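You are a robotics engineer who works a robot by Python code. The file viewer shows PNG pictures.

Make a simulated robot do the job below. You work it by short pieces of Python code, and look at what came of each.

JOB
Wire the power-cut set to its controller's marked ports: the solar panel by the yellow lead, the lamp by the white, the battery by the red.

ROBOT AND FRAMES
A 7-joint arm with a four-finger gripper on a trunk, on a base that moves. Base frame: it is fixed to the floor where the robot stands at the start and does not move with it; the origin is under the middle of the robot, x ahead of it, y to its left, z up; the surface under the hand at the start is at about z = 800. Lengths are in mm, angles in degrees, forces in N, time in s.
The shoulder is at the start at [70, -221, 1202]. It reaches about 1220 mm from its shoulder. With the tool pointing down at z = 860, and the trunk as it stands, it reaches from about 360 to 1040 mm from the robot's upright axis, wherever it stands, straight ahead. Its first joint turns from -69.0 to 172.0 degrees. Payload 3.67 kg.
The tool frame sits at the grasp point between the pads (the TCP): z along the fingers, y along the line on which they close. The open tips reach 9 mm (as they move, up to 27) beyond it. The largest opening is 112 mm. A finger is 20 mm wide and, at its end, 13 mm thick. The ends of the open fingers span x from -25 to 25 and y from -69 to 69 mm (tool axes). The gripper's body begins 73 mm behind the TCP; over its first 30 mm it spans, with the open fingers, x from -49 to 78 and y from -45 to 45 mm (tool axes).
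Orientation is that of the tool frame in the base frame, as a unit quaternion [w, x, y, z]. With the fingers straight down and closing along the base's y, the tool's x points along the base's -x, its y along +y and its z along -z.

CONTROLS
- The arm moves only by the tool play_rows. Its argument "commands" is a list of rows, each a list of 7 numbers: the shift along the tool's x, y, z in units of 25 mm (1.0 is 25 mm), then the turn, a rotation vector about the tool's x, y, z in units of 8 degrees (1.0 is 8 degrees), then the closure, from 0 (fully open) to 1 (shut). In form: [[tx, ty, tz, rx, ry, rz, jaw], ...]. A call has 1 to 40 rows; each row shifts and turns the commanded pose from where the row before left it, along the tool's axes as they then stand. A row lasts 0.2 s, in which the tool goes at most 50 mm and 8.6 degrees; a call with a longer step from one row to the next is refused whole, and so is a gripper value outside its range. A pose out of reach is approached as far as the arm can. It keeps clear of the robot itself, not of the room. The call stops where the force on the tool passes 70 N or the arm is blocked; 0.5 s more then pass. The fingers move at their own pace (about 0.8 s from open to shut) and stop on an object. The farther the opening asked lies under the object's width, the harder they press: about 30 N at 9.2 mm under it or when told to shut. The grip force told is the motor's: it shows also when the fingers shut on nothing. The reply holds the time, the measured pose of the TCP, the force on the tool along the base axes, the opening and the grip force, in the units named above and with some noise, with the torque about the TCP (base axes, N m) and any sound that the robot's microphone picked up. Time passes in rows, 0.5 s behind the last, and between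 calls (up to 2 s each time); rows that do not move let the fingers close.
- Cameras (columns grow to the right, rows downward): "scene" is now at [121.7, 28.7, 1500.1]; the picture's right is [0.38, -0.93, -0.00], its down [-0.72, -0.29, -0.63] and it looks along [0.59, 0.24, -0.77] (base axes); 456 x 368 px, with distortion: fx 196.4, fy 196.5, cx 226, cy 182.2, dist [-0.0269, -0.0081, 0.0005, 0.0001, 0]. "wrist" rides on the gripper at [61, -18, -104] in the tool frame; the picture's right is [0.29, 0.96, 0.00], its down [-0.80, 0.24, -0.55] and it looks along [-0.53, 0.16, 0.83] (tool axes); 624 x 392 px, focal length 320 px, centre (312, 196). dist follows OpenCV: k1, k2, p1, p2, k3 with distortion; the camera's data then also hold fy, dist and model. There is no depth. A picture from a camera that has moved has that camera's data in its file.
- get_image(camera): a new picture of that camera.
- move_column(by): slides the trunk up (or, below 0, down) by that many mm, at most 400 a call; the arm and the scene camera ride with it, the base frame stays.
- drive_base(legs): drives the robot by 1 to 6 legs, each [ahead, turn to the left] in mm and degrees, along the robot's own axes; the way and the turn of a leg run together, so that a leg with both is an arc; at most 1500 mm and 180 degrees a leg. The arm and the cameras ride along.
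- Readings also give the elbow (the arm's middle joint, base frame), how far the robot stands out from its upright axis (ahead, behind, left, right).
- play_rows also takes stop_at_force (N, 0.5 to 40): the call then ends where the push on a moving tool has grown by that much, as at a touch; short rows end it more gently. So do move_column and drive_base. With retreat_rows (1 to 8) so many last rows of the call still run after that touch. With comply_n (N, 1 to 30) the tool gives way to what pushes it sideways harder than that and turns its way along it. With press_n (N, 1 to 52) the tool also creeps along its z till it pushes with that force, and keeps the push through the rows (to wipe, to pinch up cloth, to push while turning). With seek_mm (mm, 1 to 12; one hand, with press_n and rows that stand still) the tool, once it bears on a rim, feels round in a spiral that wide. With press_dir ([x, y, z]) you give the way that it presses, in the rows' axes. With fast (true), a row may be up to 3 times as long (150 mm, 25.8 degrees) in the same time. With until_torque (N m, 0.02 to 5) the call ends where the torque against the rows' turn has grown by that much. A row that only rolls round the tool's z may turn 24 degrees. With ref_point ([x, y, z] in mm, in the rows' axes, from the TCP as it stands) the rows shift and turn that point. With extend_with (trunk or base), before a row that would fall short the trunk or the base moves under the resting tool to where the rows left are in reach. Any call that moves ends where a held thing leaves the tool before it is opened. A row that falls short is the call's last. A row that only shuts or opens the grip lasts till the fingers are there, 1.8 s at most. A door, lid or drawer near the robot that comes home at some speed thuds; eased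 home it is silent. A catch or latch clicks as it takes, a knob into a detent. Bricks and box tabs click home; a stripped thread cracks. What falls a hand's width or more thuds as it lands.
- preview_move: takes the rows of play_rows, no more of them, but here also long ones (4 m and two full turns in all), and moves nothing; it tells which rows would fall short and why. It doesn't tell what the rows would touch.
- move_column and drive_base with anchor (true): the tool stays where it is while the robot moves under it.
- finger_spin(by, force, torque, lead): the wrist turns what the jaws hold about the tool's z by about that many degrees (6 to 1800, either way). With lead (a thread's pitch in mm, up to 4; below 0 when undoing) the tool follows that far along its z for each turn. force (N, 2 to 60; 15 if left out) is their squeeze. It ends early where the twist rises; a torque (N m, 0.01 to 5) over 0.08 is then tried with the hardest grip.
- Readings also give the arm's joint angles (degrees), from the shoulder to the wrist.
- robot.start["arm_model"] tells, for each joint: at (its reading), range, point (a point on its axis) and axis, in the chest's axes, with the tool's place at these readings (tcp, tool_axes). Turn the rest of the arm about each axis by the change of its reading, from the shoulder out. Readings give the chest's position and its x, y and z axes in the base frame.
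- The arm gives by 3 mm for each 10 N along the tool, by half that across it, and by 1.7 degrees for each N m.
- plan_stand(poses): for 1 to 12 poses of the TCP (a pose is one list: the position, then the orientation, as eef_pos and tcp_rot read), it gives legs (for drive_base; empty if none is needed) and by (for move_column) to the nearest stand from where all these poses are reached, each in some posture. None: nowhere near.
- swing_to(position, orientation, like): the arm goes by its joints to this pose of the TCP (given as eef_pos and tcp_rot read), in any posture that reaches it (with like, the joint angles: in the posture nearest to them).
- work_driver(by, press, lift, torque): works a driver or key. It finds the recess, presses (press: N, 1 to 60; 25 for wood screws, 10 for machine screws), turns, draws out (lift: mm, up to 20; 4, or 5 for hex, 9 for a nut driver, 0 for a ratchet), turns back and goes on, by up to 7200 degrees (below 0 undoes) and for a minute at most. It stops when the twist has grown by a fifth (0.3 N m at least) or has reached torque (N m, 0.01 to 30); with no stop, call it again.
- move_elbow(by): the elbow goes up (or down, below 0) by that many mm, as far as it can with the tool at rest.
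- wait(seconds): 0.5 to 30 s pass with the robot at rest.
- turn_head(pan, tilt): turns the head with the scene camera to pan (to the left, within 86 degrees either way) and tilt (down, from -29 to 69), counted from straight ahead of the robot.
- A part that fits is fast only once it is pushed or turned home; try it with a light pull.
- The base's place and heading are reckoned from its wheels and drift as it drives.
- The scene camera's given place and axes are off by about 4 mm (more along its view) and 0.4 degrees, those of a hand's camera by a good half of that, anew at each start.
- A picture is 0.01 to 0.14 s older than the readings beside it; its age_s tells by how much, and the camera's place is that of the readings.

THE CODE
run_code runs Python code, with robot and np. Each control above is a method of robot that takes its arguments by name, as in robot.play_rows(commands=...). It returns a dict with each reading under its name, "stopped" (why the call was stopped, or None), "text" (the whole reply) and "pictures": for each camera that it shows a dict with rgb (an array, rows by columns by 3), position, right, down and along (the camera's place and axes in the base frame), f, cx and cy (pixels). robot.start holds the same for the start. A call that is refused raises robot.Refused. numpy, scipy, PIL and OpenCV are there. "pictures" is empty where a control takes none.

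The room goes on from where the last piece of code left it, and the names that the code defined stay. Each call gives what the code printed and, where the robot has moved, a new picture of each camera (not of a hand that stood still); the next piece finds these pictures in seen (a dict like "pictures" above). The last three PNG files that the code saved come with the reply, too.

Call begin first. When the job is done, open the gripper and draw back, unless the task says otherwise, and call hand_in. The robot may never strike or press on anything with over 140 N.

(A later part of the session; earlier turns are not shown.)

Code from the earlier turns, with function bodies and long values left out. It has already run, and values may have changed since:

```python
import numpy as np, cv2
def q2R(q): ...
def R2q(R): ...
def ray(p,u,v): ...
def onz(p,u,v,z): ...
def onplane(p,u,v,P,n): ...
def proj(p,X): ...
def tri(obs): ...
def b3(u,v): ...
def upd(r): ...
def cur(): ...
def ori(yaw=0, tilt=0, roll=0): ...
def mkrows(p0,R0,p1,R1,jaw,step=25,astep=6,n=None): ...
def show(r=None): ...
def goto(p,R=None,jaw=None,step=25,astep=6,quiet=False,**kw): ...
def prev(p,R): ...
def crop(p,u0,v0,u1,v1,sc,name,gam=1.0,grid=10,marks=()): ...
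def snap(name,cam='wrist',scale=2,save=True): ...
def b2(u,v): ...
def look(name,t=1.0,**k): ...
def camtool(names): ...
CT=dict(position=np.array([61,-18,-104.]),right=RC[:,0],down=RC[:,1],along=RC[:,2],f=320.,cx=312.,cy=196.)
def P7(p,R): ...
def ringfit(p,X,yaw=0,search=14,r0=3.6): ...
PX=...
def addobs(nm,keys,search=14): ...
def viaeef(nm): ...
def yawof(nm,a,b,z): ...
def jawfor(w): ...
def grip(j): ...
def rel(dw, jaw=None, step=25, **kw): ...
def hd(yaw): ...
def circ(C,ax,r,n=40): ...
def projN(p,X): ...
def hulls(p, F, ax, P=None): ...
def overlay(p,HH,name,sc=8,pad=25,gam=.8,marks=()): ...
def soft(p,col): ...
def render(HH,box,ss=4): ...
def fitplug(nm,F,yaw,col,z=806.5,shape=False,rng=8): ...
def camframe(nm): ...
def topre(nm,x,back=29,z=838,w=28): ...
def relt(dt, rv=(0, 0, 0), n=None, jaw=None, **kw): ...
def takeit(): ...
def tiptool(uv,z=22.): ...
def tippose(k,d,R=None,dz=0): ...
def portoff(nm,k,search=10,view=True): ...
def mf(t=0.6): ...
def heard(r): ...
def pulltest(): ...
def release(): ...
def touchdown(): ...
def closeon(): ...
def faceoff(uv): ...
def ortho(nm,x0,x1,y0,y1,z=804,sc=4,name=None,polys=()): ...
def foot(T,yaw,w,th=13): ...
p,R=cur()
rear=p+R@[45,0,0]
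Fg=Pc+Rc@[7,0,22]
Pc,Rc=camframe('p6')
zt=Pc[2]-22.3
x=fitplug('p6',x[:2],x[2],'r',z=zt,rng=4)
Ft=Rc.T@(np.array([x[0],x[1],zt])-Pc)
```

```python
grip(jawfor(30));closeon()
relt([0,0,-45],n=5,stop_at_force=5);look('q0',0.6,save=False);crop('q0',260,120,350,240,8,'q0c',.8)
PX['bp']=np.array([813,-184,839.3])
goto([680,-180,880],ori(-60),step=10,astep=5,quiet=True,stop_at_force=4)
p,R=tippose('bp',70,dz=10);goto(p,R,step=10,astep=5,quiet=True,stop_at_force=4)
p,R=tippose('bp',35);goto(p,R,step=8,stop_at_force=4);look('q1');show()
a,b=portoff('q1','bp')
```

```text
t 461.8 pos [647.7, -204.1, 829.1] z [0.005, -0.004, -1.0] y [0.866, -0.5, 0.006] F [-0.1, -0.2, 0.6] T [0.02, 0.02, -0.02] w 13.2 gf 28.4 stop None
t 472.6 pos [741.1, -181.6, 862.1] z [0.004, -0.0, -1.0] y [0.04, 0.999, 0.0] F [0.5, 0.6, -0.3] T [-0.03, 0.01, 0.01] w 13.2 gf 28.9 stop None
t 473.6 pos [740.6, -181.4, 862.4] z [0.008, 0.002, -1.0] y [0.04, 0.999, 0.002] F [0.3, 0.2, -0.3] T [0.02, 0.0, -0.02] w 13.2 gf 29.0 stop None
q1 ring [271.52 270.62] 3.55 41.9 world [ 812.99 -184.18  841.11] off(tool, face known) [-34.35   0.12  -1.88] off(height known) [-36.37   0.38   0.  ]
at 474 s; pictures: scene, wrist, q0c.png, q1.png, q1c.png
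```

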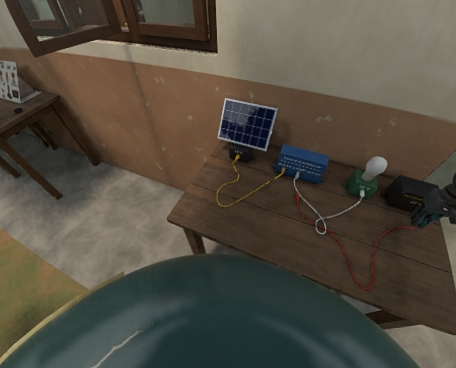

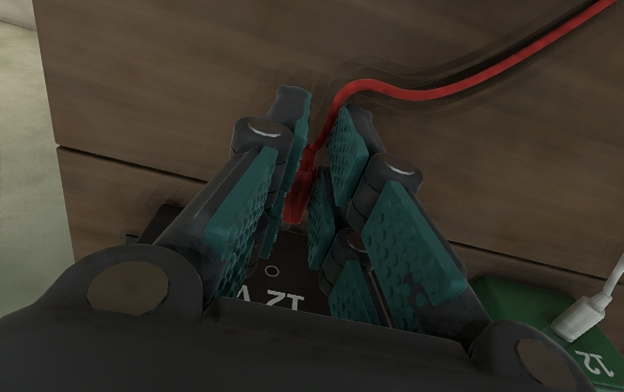

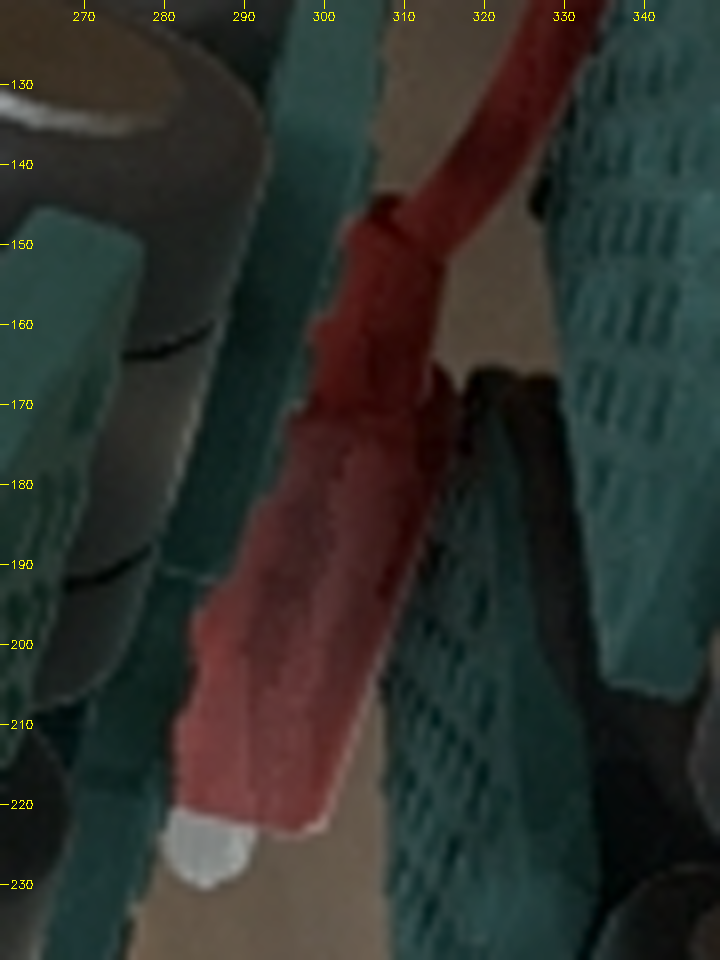

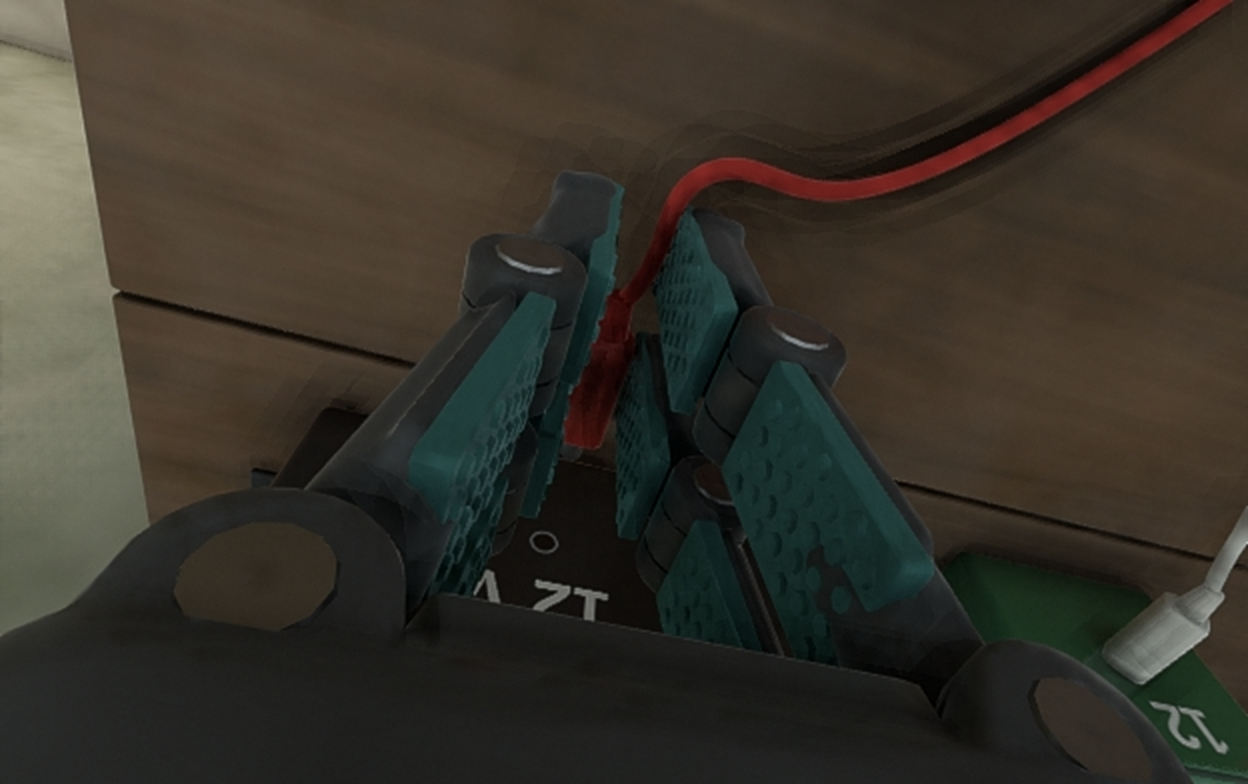

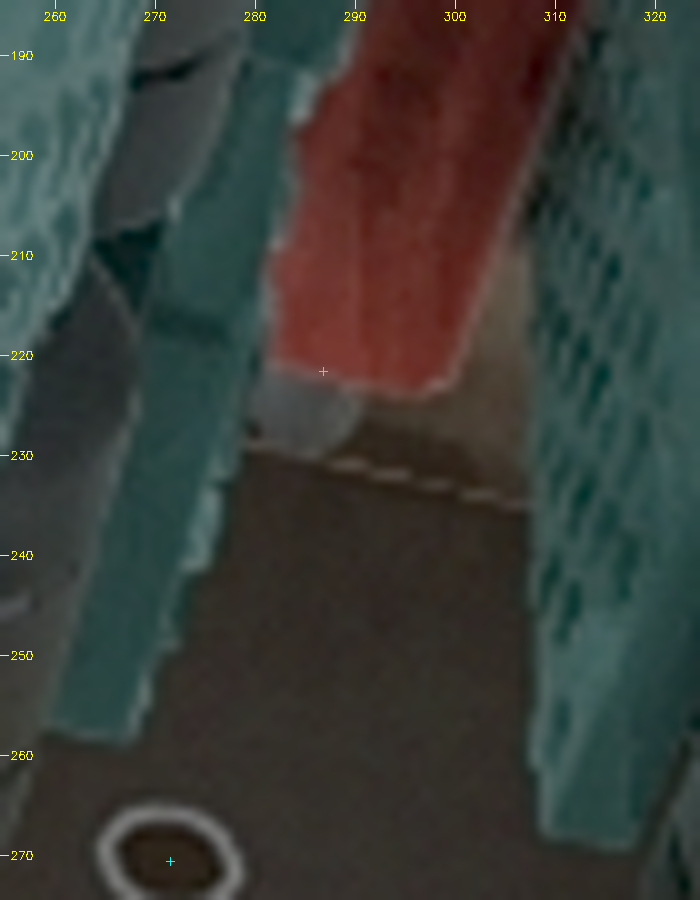

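```python
TIP=tiptool((285.6,226.4),22.7);a,b=portoff('q1','bp',view=False)
relt([a[0]+12,a[1],a[2]*.7],stop_at_force=3,n=8);show();look('q2',save=False);a,b=portoff('q2','bp',6)
relt([0,a[1],a[2]*0.6-0.5])
r=relt([-17,0,0],n=21,stop_at_force=3.5);show();heard(r)
mf();snap('q3',save=False);crop('q3',255,185,325,275,10,'q3c',.6,marks=[proj(CT,TIP)])
```

```text
q1 ring [271.52 270.62] 3.55 41.9 world [ 812.99 -184.18  841.11] off(tool, face known) [-31.24  -0.05  -1.88] off(height known) [-33.26   0.21   0.  ]
t 475.5 pos [757.5, -181.4, 862.9] z [0.006, -0.0, -1.0] y [0.04, 0.999, 0.0] F [0.6, -0.2, 0.2] T [0.01, 0.02, 0.03] w 13.2 gf 29.2 stop None
q2 ring [278.52 244.62] 3.51 23.9 world [ 813.   -184.06  842.15] off(tool, face known) [-10.96  -0.86  -2.32] off(height known) [-13.07  -0.57   0.  ]
t 481.4 pos [771.7, -182.7, 866.7] z [0.0, 0.0, -1.0] y [0.04, 0.999, 0.0] F [-2.1, 0.6, -0.3] T [0.0, 0.02, -0.02] w 13.2 gf 28.9 stop stopped in row 19: the force on the tool changed by as much as was asked; the commanded pose now lies on the row's line, as far along as the tool got
[]
  pos [772.1, -182.5, 866.5] meanF [-1.77, -0.24, -0.02] T [0.0, 0.08, -0.02]
at 482 s; pictures: scene, wrist, q2c.png, q3c.png
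```

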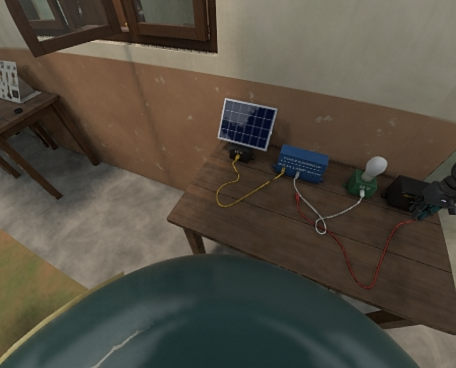

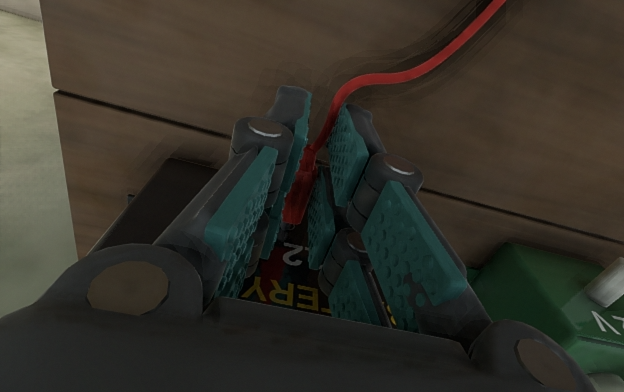

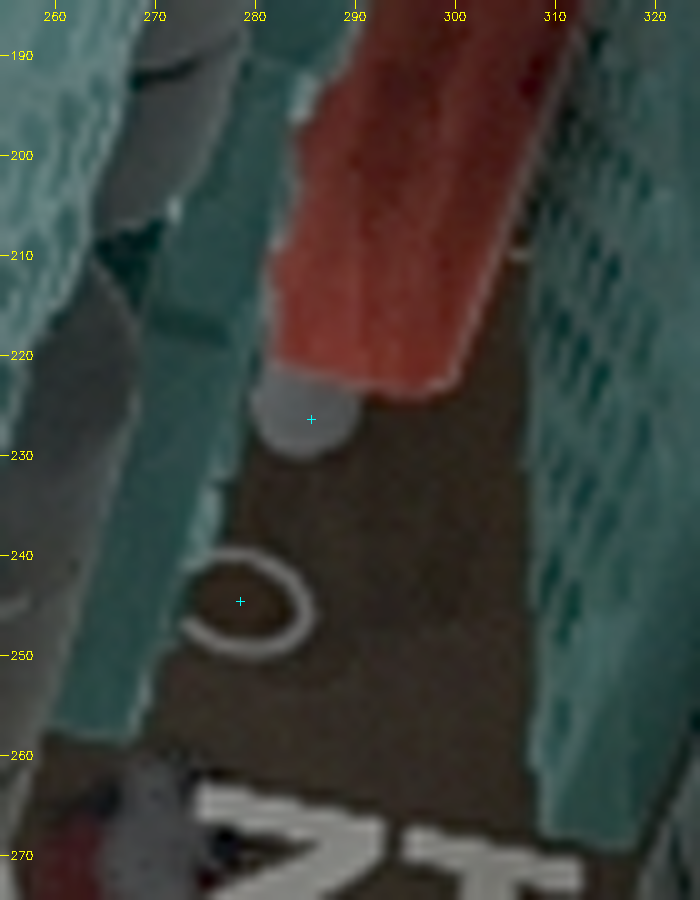

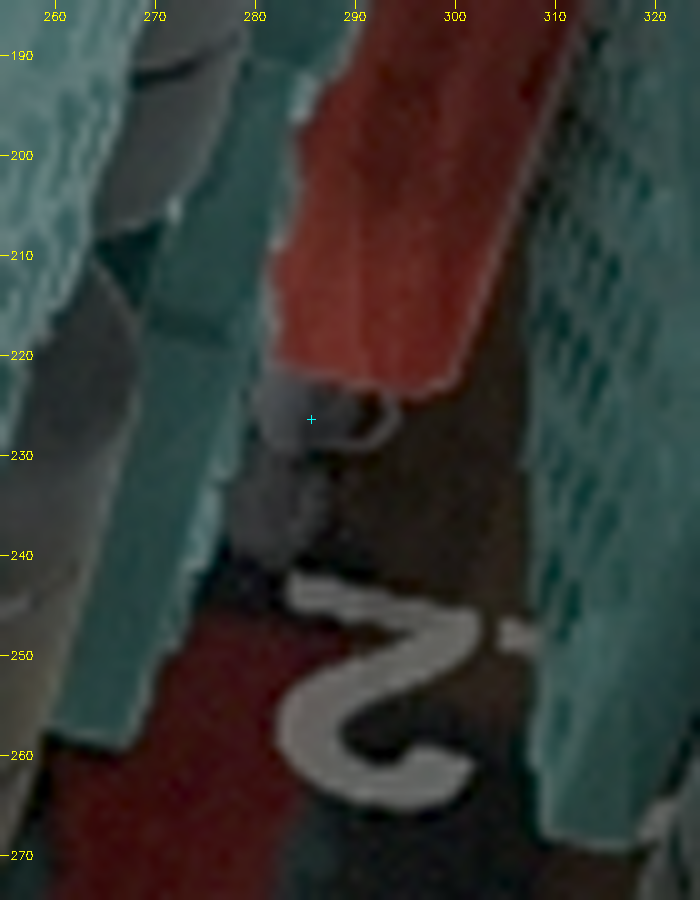

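```python
d=faceoff((287.6,224.2));print(d)
relt([2.5,0,0]);relt([0,d[1],d[2]])
r=relt([-8,0,0],n=12,stop_at_force=4);show();heard(r)
mf();snap('q4',save=False);crop('q4',255,185,325,275,10,'q4c',.6,marks=[proj(CT,TIP)])
```

```text
[0.   0.91 2.11]
t 484.5 pos [771.3, -180.4, 862.6] z [0.0, 0.002, -1.0] y [0.038, 0.999, 0.002] F [-1.6, 2.0, -0.6] T [0.07, 0.06, 0.09] w 13.2 gf 28.8 stop stopped in row 5: the force on the tool changed by as much as was asked; the commanded pose now lies on the row's line, as far along as the tool got
[]
  pos [771.4, -180.4, 862.4] meanF [-1.01, 2.24, 0.3] T [0.04, -0.02, 0.07]
at 485 s; pictures: scene, wrist, q4c.png
```

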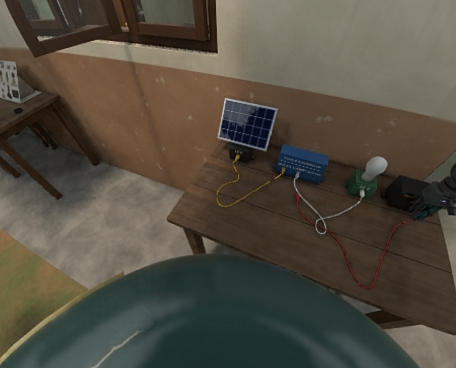

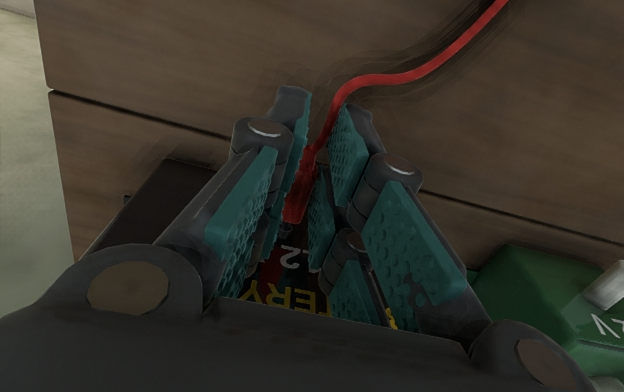

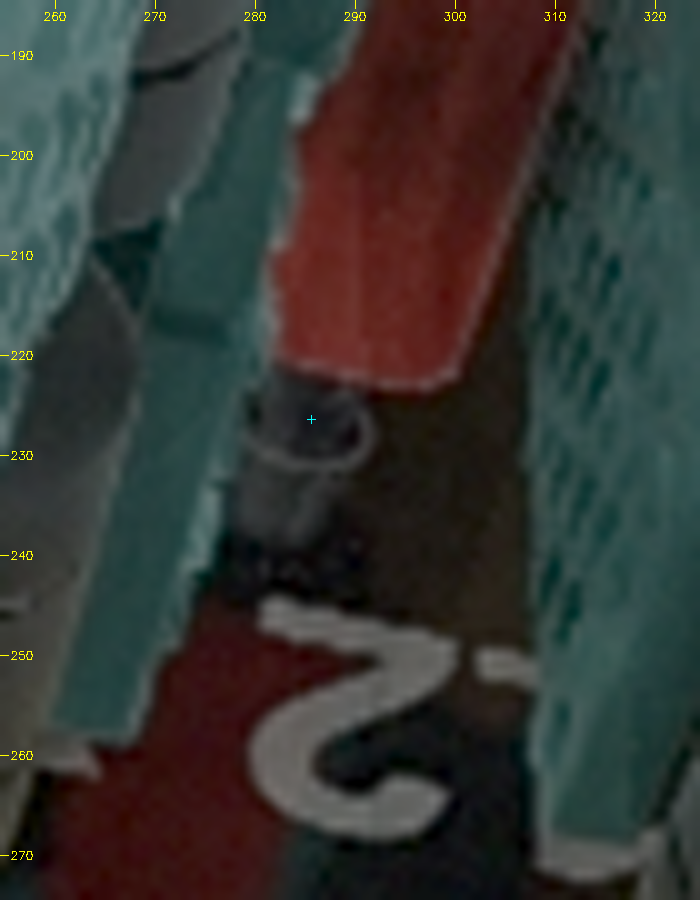

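```python
relt([0,0.4,0])
r=relt([-15,0,0],n=24,stop_at_force=20);show();heard(r)
mf();snap('q5',save=False);crop('q5',255,185,325,275,10,'q5c',.6,marks=[proj(CT,TIP)])
```

```text
t 490.4 pos [781.1, -182.0, 864.2] z [-0.006, 0.0, -1.0] y [0.04, 0.999, -0.0] F [-12.1, 1.4, 2.1] T [0.02, 0.14, 0.03] w 13.2 gf 29.0 stop None
['heard: snap']
  pos [781.1, -182.0, 864.2] meanF [-11.59, 0.63, 1.88] T [0.03, 0.25, 0.01]
at 491 s; pictures: scene, wrist, q5c.png
```

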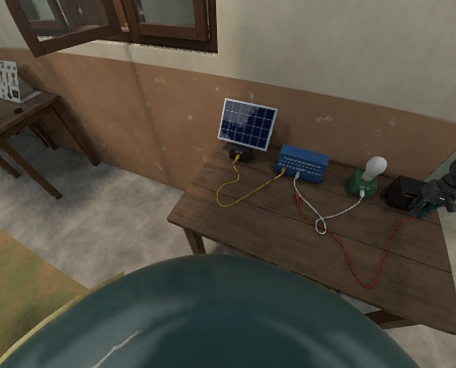

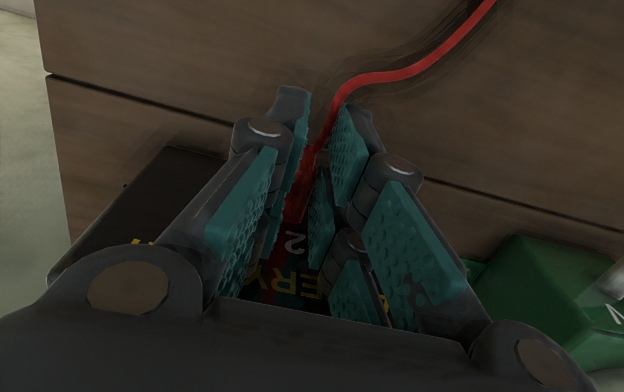

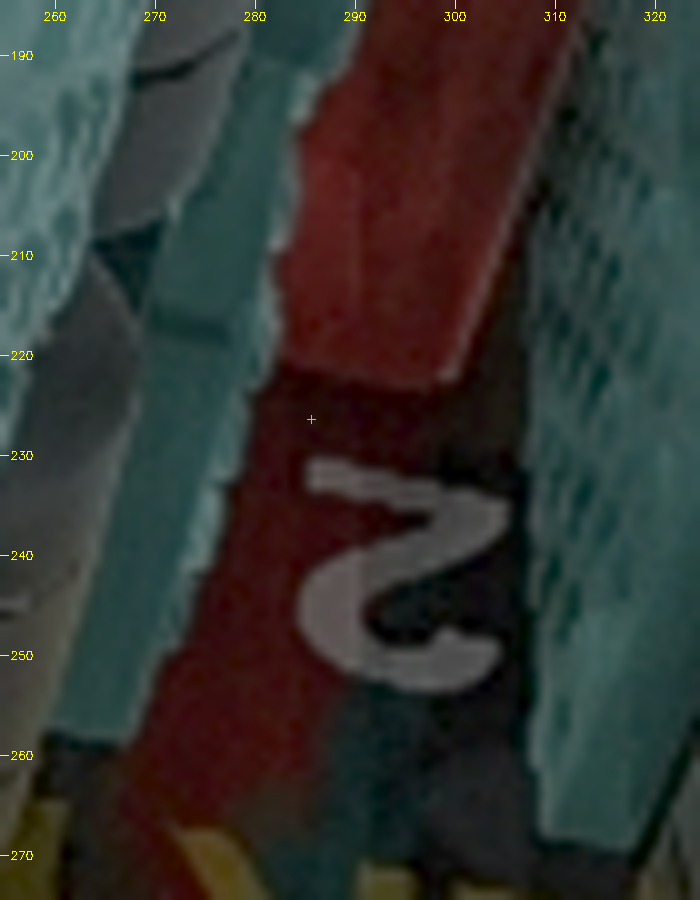

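```python
relt([3.8,0,0]);mf();pulltest();release()
goto([730,-170,900],ori(-2,15),jaw=jawfor(90),quiet=True);look('v4',save=False);crop('v4',200,90,400,290,4,'v4c',.6)
goto([660,0,940],ori(0,0),jaw=jawfor(70),quiet=True)
Fg=np.array([732,260,0])
goto([*(Fg-hd(15)*30)[:2],930],ori(15),quiet=True)
goto([*(Fg-hd(15)*30)[:2],875],ori(15),quiet=True);look('t1',save=False)
x=fitplug('t1',Fg,15,'r',rng=4);print(x)
T=np.array([x[0],x[1],0])-hd(x[2])*46
ortho('t1',640,780,190,320,sc=6,polys=foot(T,x[2],22))
```

```text
pos [781.0, -182.1, 863.9] meanF [-2.68, 1.85, 0.51] T [0.01, 0.02, 0.04]
  pos [781.0, -182.1, 863.9] meanF [-2.12, 2.12, 0.26] T [0.02, 0.04, 0.09]
  pos [781.0, -182.1, 863.9] meanF [-1.84, 1.81, 0.77] T [0.05, 0.02, 0.08]
  pos [780.9, -182.2, 863.8] meanF [1.12, 2.78, 0.54] T [0.08, -0.08, 0.12]
  pos [780.8, -182.1, 863.7] meanF [2.98, 1.94, 0.4] T [0.07, -0.11, 0.07]
  pos [780.9, -182.1, 863.9] meanF [-3.59, 2.13, 1.4] T [0.06, 0.03, 0.02]
t 498.5 pos [780.9, -181.3, 865.2] z [-0.002, 0.004, -1.0] y [0.036, 0.999, 0.004] F [-0.2, -0.3, -0.3] T [0.0, -0.03, -0.02] w 34.1 gf 0.1 stop None
t 501.5 pos [760.6, -181.8, 909.0] z [-0.002, 0.004, -1.0] y [0.036, 0.999, 0.004] F [0.0, 0.7, -0.5] T [0.0, 0.01, 0.02] w 34.1 gf 0.1 stop None
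[732.92 262.36  14.63]
at 512 s; pictures: scene, wrist, v4c.png, t1_fit.png, t1_top.png
```

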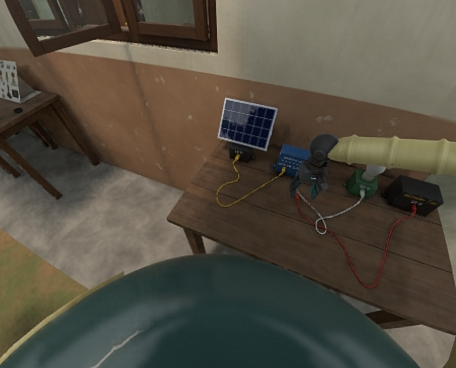

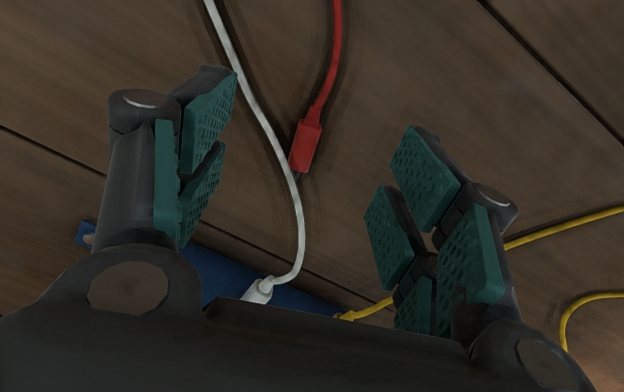

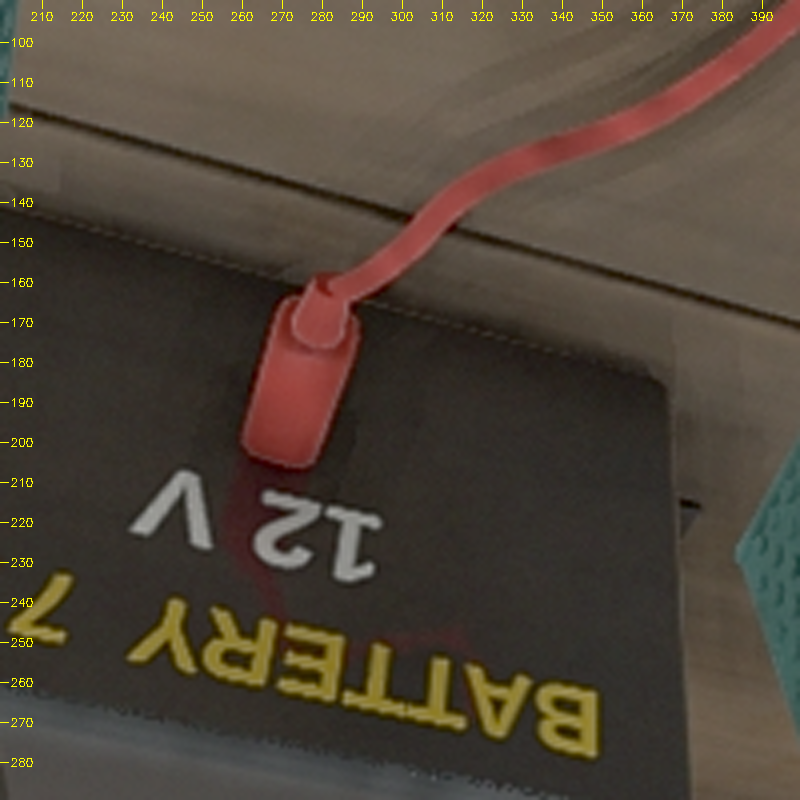

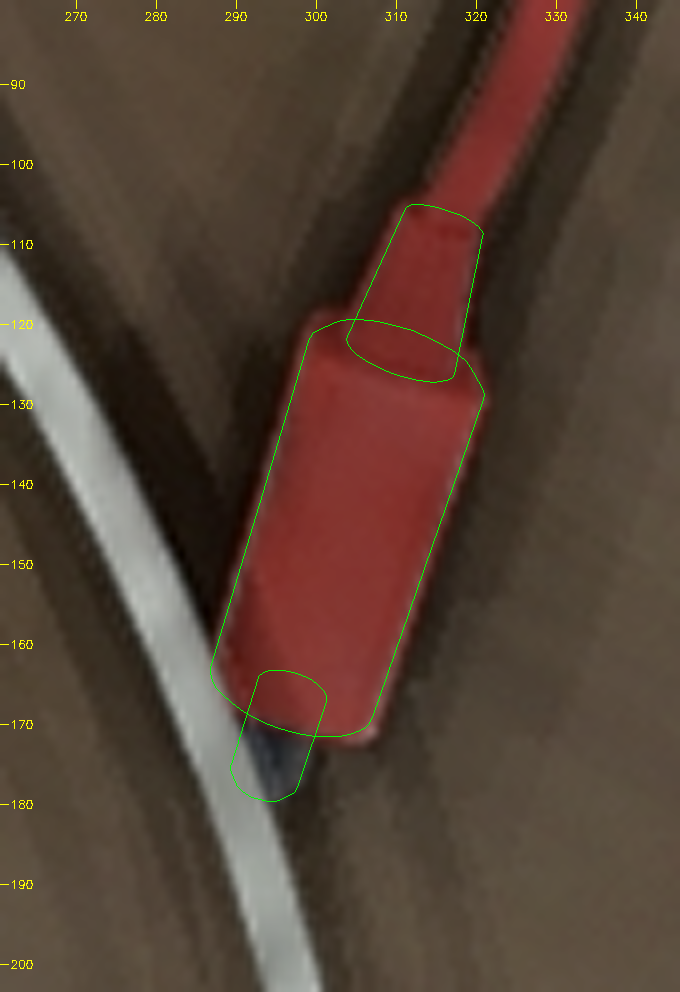

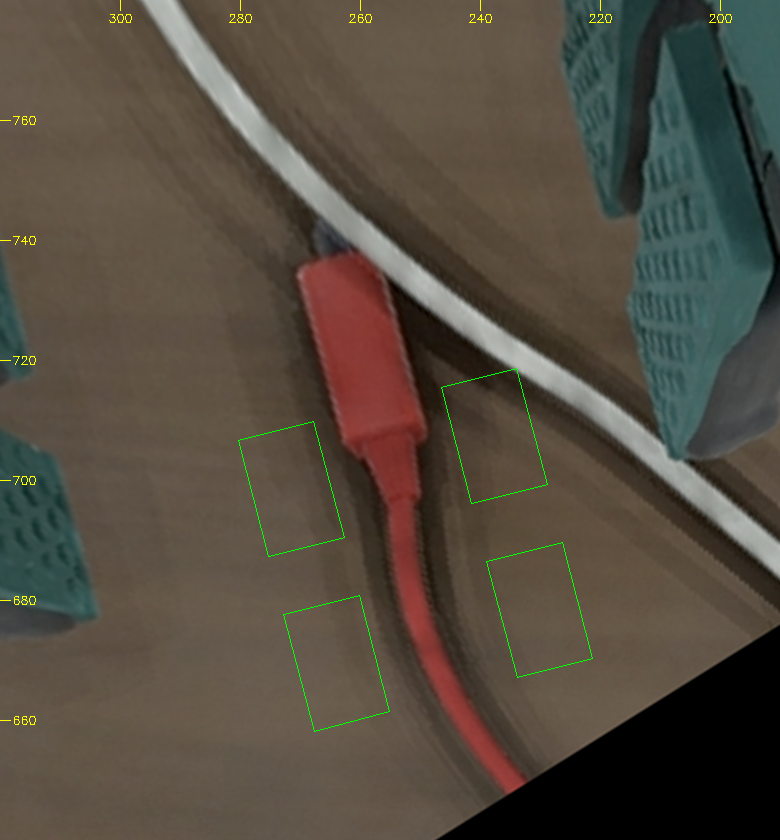

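```python
topre('t1',x,back=47,z=845,w=22);relt([0,1.5,0]);look('t2',0.6,save=False)
x=fitplug('t2',x[:2],x[2],'r',rng=2);Pc,Rc=camframe('t2');Ft=Rc.T@(np.array([x[0],x[1],806.5])-Pc);print(x,Pc,Ft)
relt([Ft[0]+46.5,Ft[1]+1.5,6],stop_at_force=3,n=3);touchdown();relt([0,-1,0]);closeon()
relt([12,4,-1],n=4,stop_at_force=4);p,R=cur()
goto(p+[-18,30,0],ori(30),step=6,astep=3,stop_at_force=4)
grip(jawfor(20));grip(jawfor(34));look('t3',0.6,save=False)
Pc,Rc=camframe('t3');Fg=Pc+Rc@[-46.5,0,22]
x=fitplug('t3',Fg,30,'r',rng=4);Ft=Rc.T@(np.array([x[0],x[1],806.5])-Pc);print(x,Pc,Ft)
```

```text
t 514.8 pos [685.8, 249.7, 846.2] z [0.004, -0.001, -1.0] y [-0.254, 0.967, -0.002] F [-0.6, -0.2, -0.4] T [-0.03, 0.01, -0.02] w 22.6 gf 0.0 stop None
[740.54 263.33  14.35] [688.13 250.07 845.11] [-53.97  -0.47  38.74]
t 520.0 pos [692.6, 254.2, 831.8] z [0.004, -0.001, -1.0] y [-0.254, 0.967, -0.002] F [0.4, -0.3, 0.2] T [-0.01, 0.0, 0.0] w 22.6 gf 0.0 stop stopped in row 13: the force on the tool changed by as much as was asked; the commanded pose now lies on the row's line, as far along as the tool got
t 523.6 pos [695.1, 254.3, 833.9] z [0.0, 0.0, -1.0] y [-0.25, 0.968, 0.0] F [-1.2, -0.2, 0.9] T [-0.02, -0.01, 0.01] w 12.6 gf 29.3 stop None
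t 526.8 pos [662.9, 284.0, 835.4] z [-0.001, -0.002, -1.0] y [-0.5, 0.866, -0.001] F [-0.5, 0.3, 0.4] T [0.05, -0.01, 0.0] w 12.6 gf 29.2 stop None
[700.18 303.25  30.19] [665.73 283.87 834.41] [-39.61  -0.38  27.78]
at 529 s; pictures: scene, wrist, t2_fit.png, t3_fit.png
```

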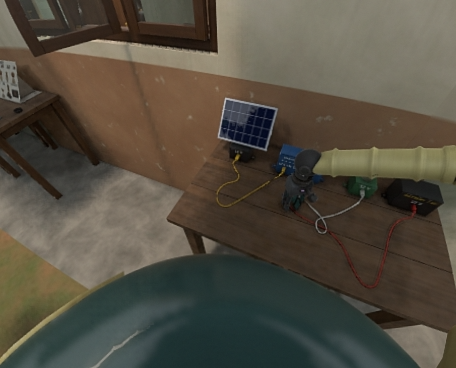

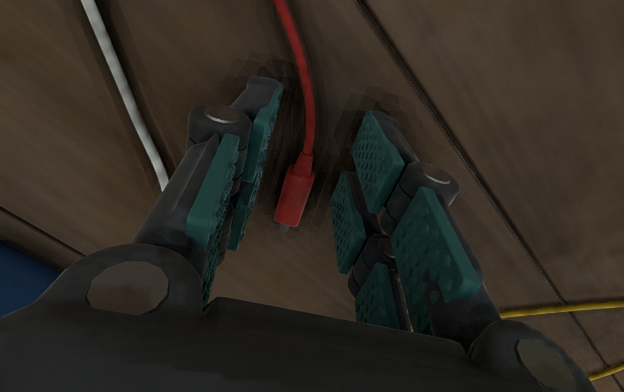

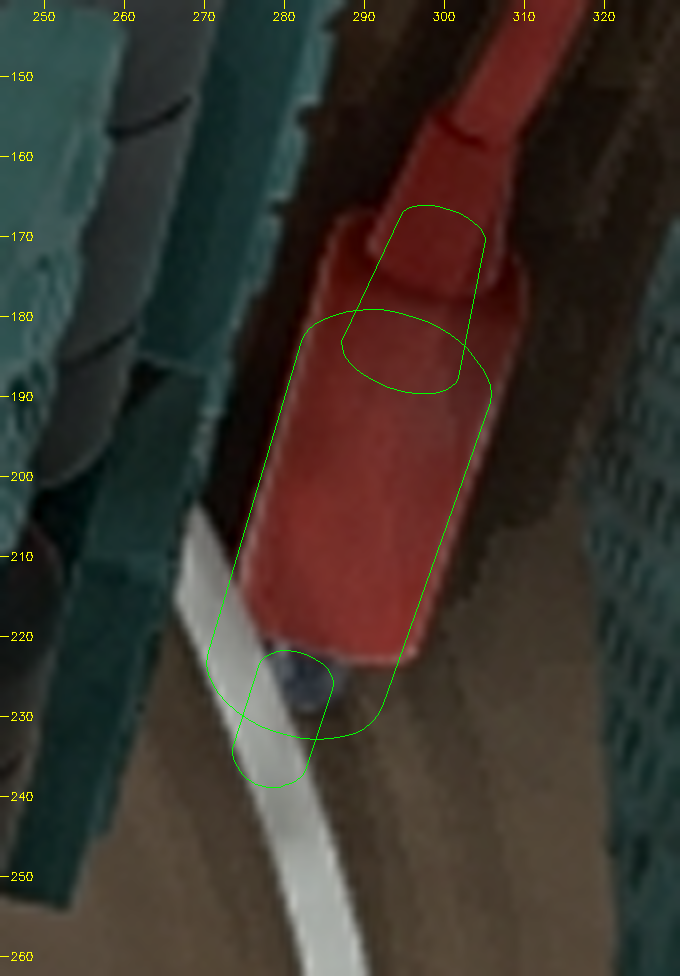

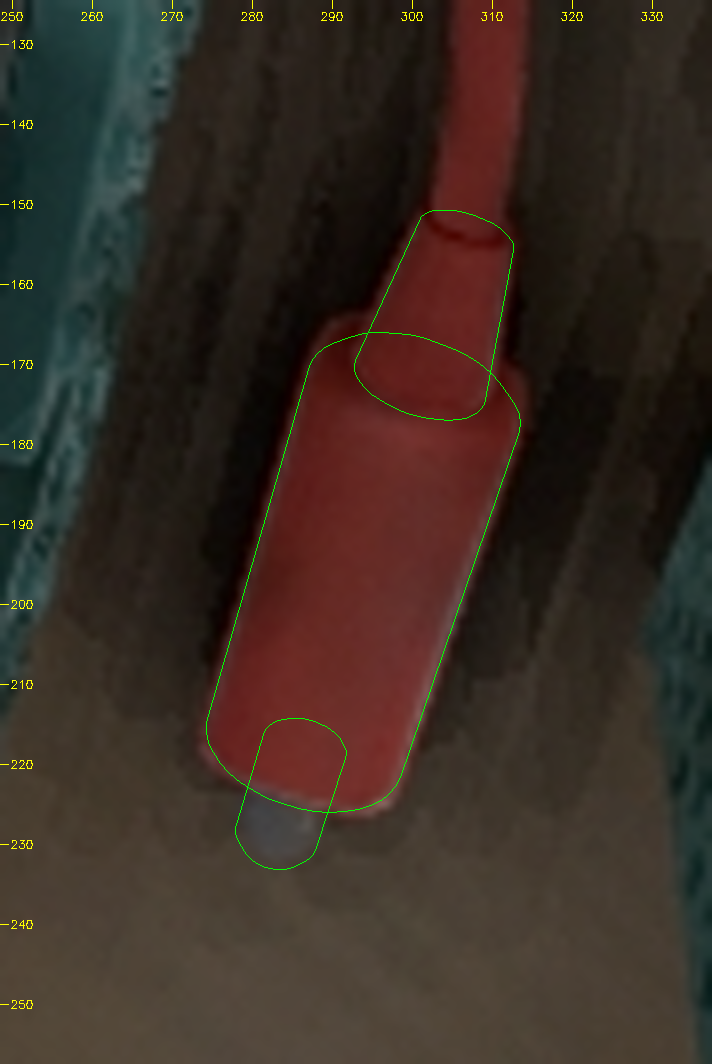

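```python
relt([Ft[0]+30,Ft[1],-2],n=4,stop_at_force=4);touchdown();look('t4',0.6,save=False)
Pc,Rc=camframe('t4');zt=Pc[2]-22.3
x=fitplug('t4',x[:2],x[2],'r',z=zt,rng=2);Ft=Rc.T@(np.array([x[0],x[1],zt])-Pc);print(x,Pc,Ft)
closeon();relt([0,0,-60],n=6,stop_at_force=4);look('t5',0.6,save=False);crop('t5',260,120,350,240,8,'t5c',.8)
```

```text
t 532.7 pos [670.8, 288.4, 829.2] z [-0.002, -0.001, -1.0] y [-0.5, 0.866, 0.001] F [0.5, -0.2, 0.6] T [0.01, -0.02, 0.04] w 34.8 gf 0.1 stop stopped in row 13: the force on the tool changed by as much as was asked; the commanded pose now lies on the row's line, as far along as the tool got
[698.62 303.07  30.88] [672.33 288.65 829.92] [-29.98  -0.68  22.29]
t 536.5 pos [671.0, 290.0, 831.0] z [-0.002, -0.001, -1.0] y [-0.5, 0.866, 0.001] F [-0.3, 0.0, 0.4] T [-0.01, 0.04, 0.05] w 13.1 gf 30.1 stop None
at 540 s; pictures: scene, wrist, t4_fit.png, t5c.png
```

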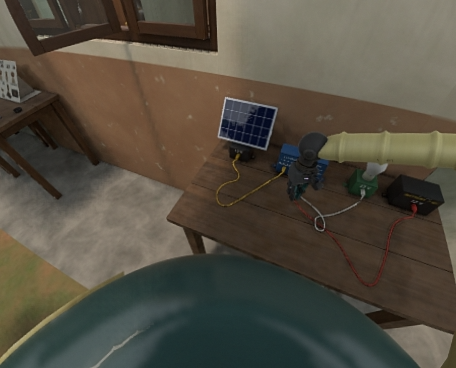

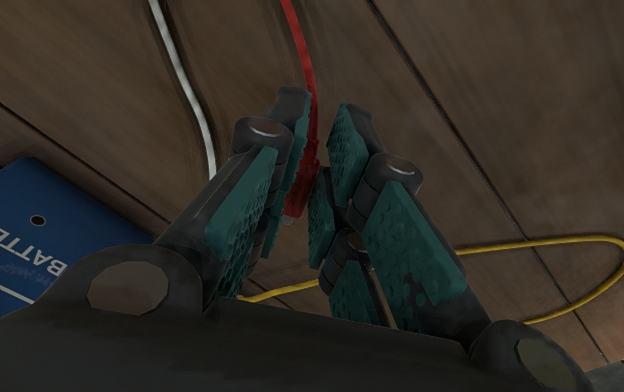

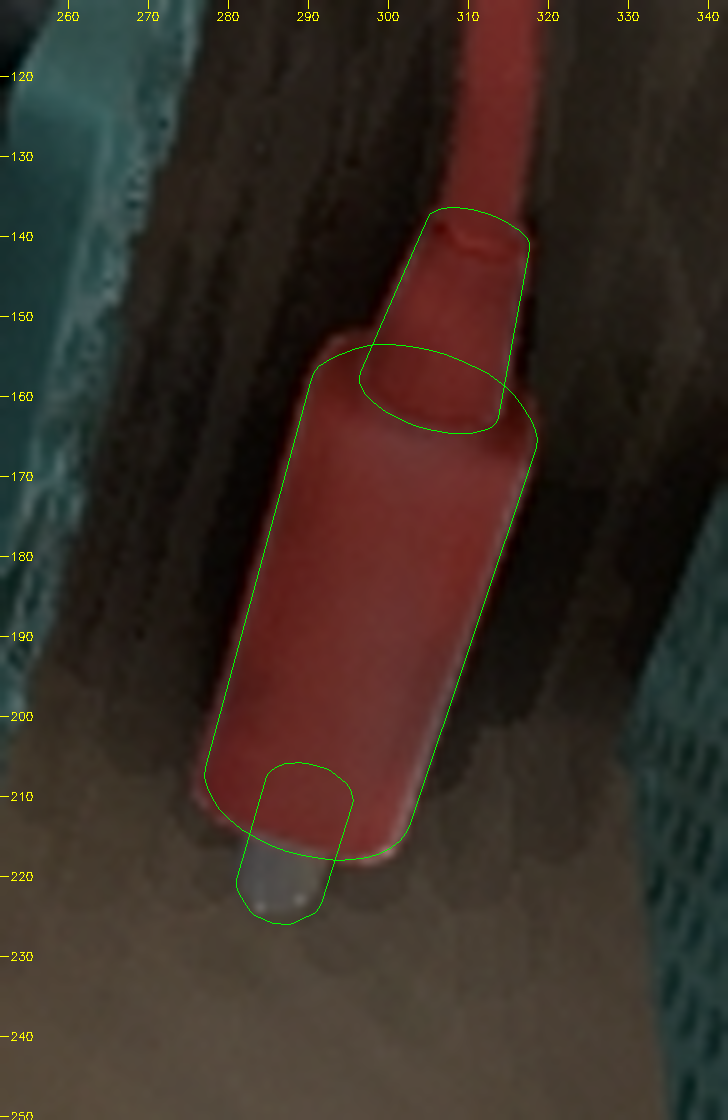

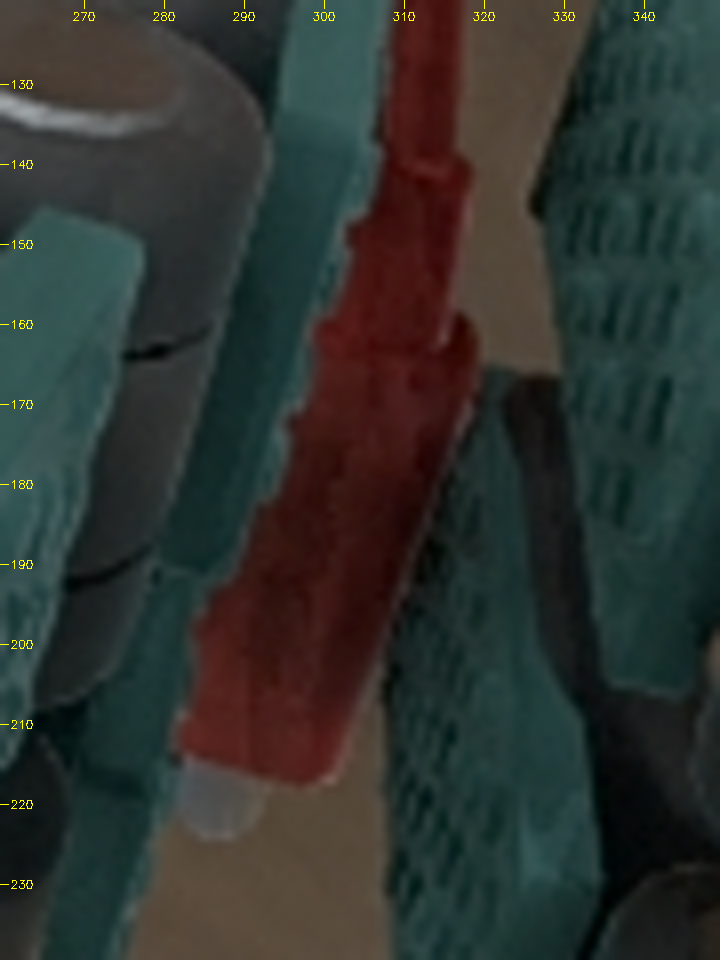

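```python
TIP=tiptool((287.0,220.7),22.7);print(TIP)
PX['cb']=np.array([829.5,215.5,839.5])
p,R=tippose('cb',75,dz=30);goto(p,R,step=10,astep=5,quiet=True,stop_at_force=4)
p,R=tippose('cb',28);goto(p,R,step=8,stop_at_force=4);look('u1');show()
a,b=portoff('u1','cb',view=False)
relt([a[0]+11,a[1],a[2]*.7],stop_at_force=3,n=7);show();look('u2',save=False);a,b=portoff('u2','cb',6)
relt([0,a[1],a[2]*0.5-0.3])
r=relt([-17,0,0],n=21,stop_at_force=3.5);show();heard(r)
mf();snap('u3',save=False);crop('u3',255,185,325,275,10,'u3c',.6,marks=[proj(CT,TIP)])
```

```text
[-37.54  -0.37  22.7 ]
t 546.4 pos [764.8, 218.9, 861.5] z [-0.002, 0.004, -1.0] y [0.038, 0.999, 0.004] F [-0.4, 0.6, -0.1] T [0.02, -0.03, 0.01] w 13.1 gf 29.7 stop None
t 547.4 pos [764.7, 218.7, 861.8] z [-0.002, 0.004, -1.0] y [0.038, 0.999, 0.004] F [0.5, -0.2, -0.2] T [-0.01, 0.0, 0.01] w 13.1 gf 30.0 stop None
u1 ring [273.67 260.8 ] 3.59 28.3 world [829.51 215.84 839.49] off(tool, face known) [-27.27  -0.37  -1.89] off(height known) [-29.17  -0.13   0.  ]
t 549.2 pos [779.7, 218.9, 862.6] z [-0.002, 0.004, -1.0] y [0.038, 0.999, 0.004] F [-0.7, -0.7, 0.0] T [0.0, 0.03, 0.01] w 13.1 gf 29.8 stop None
u2 ring [280.71 237.56] 3.47 22.6 world [829.47 214.61 839.5 ] off(tool, face known) [-11.44  -0.44  -0.33] off(height known) [-11.72  -0.39   0.  ]
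t 554.7 pos [791.3, 217.5, 863.7] z [-0.004, 0.004, -1.0] y [0.036, 0.999, 0.004] F [-1.9, 1.3, -1.9] T [-0.01, 0.09, 0.05] w 13.1 gf 30.2 stop stopped in row 17: the force on the tool changed by as much as was asked; the commanded pose now lies on the row's line, as far along as the tool got
[]
  pos [791.2, 217.5, 863.6] meanF [-1.31, 1.25, -0.79] T [0.07, 0.03, 0.06]
at 555 s; pictures: scene, wrist, u1.png, u2c.png, u3c.png
```

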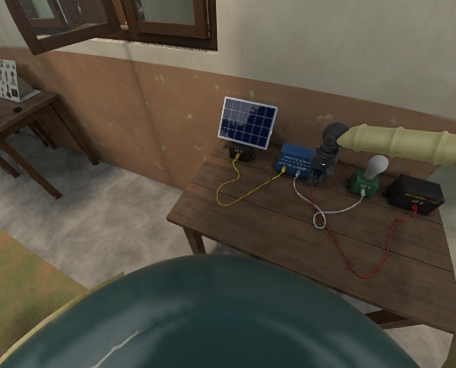

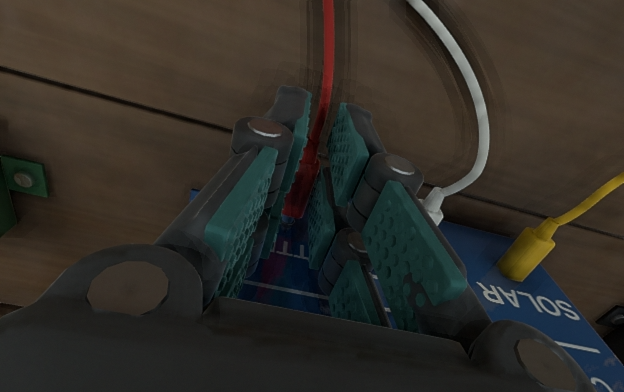

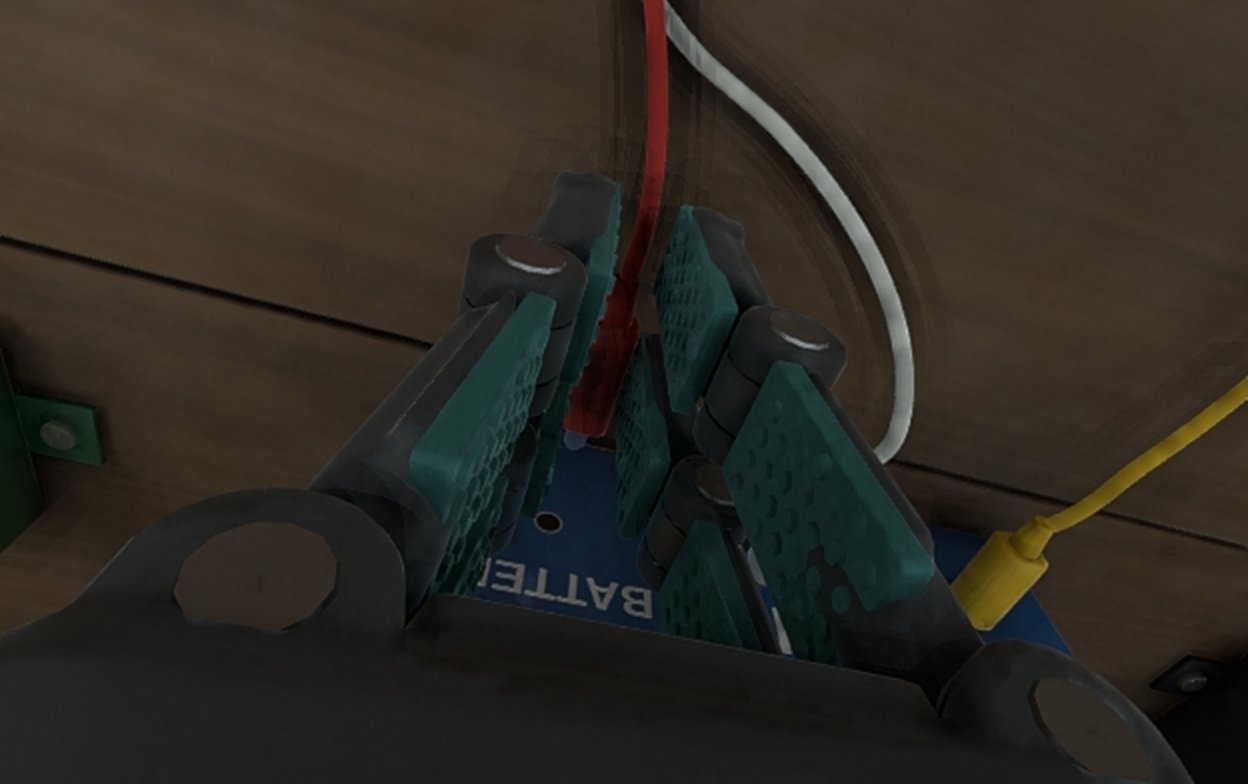

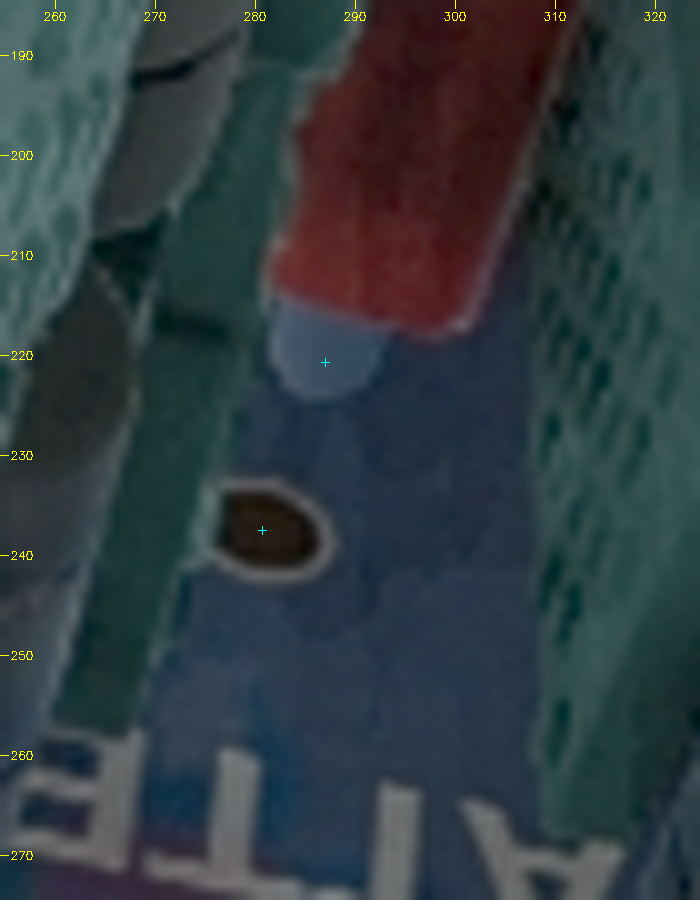

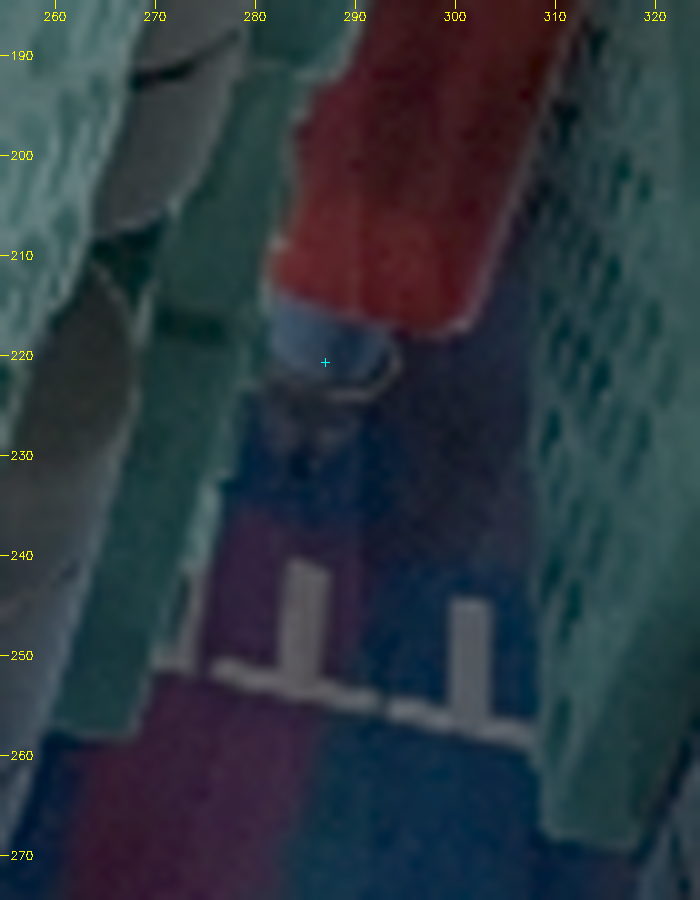

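```python
relt([0,0.3,0.2])
r=relt([-14.5,0,0],n=23,stop_at_force=20);show();heard(r)
mf();snap('u4',save=False);crop('u4',255,185,325,275,10,'u4c',.6,marks=[proj(CT,TIP)])
```

```text
t 560.4 pos [798.9, 219.4, 863.8] z [-0.018, -0.002, -1.0] y [0.04, 0.999, -0.002] F [-16.6, -2.5, 4.7] T [-0.07, 0.19, -0.08] w 13.1 gf 29.1 stop None
['heard: snap']
  pos [798.9, 219.4, 863.8] meanF [-16.97, -2.23, 4.14] T [-0.06, 0.17, -0.07]
at 561 s; pictures: scene, wrist, u4c.png
```

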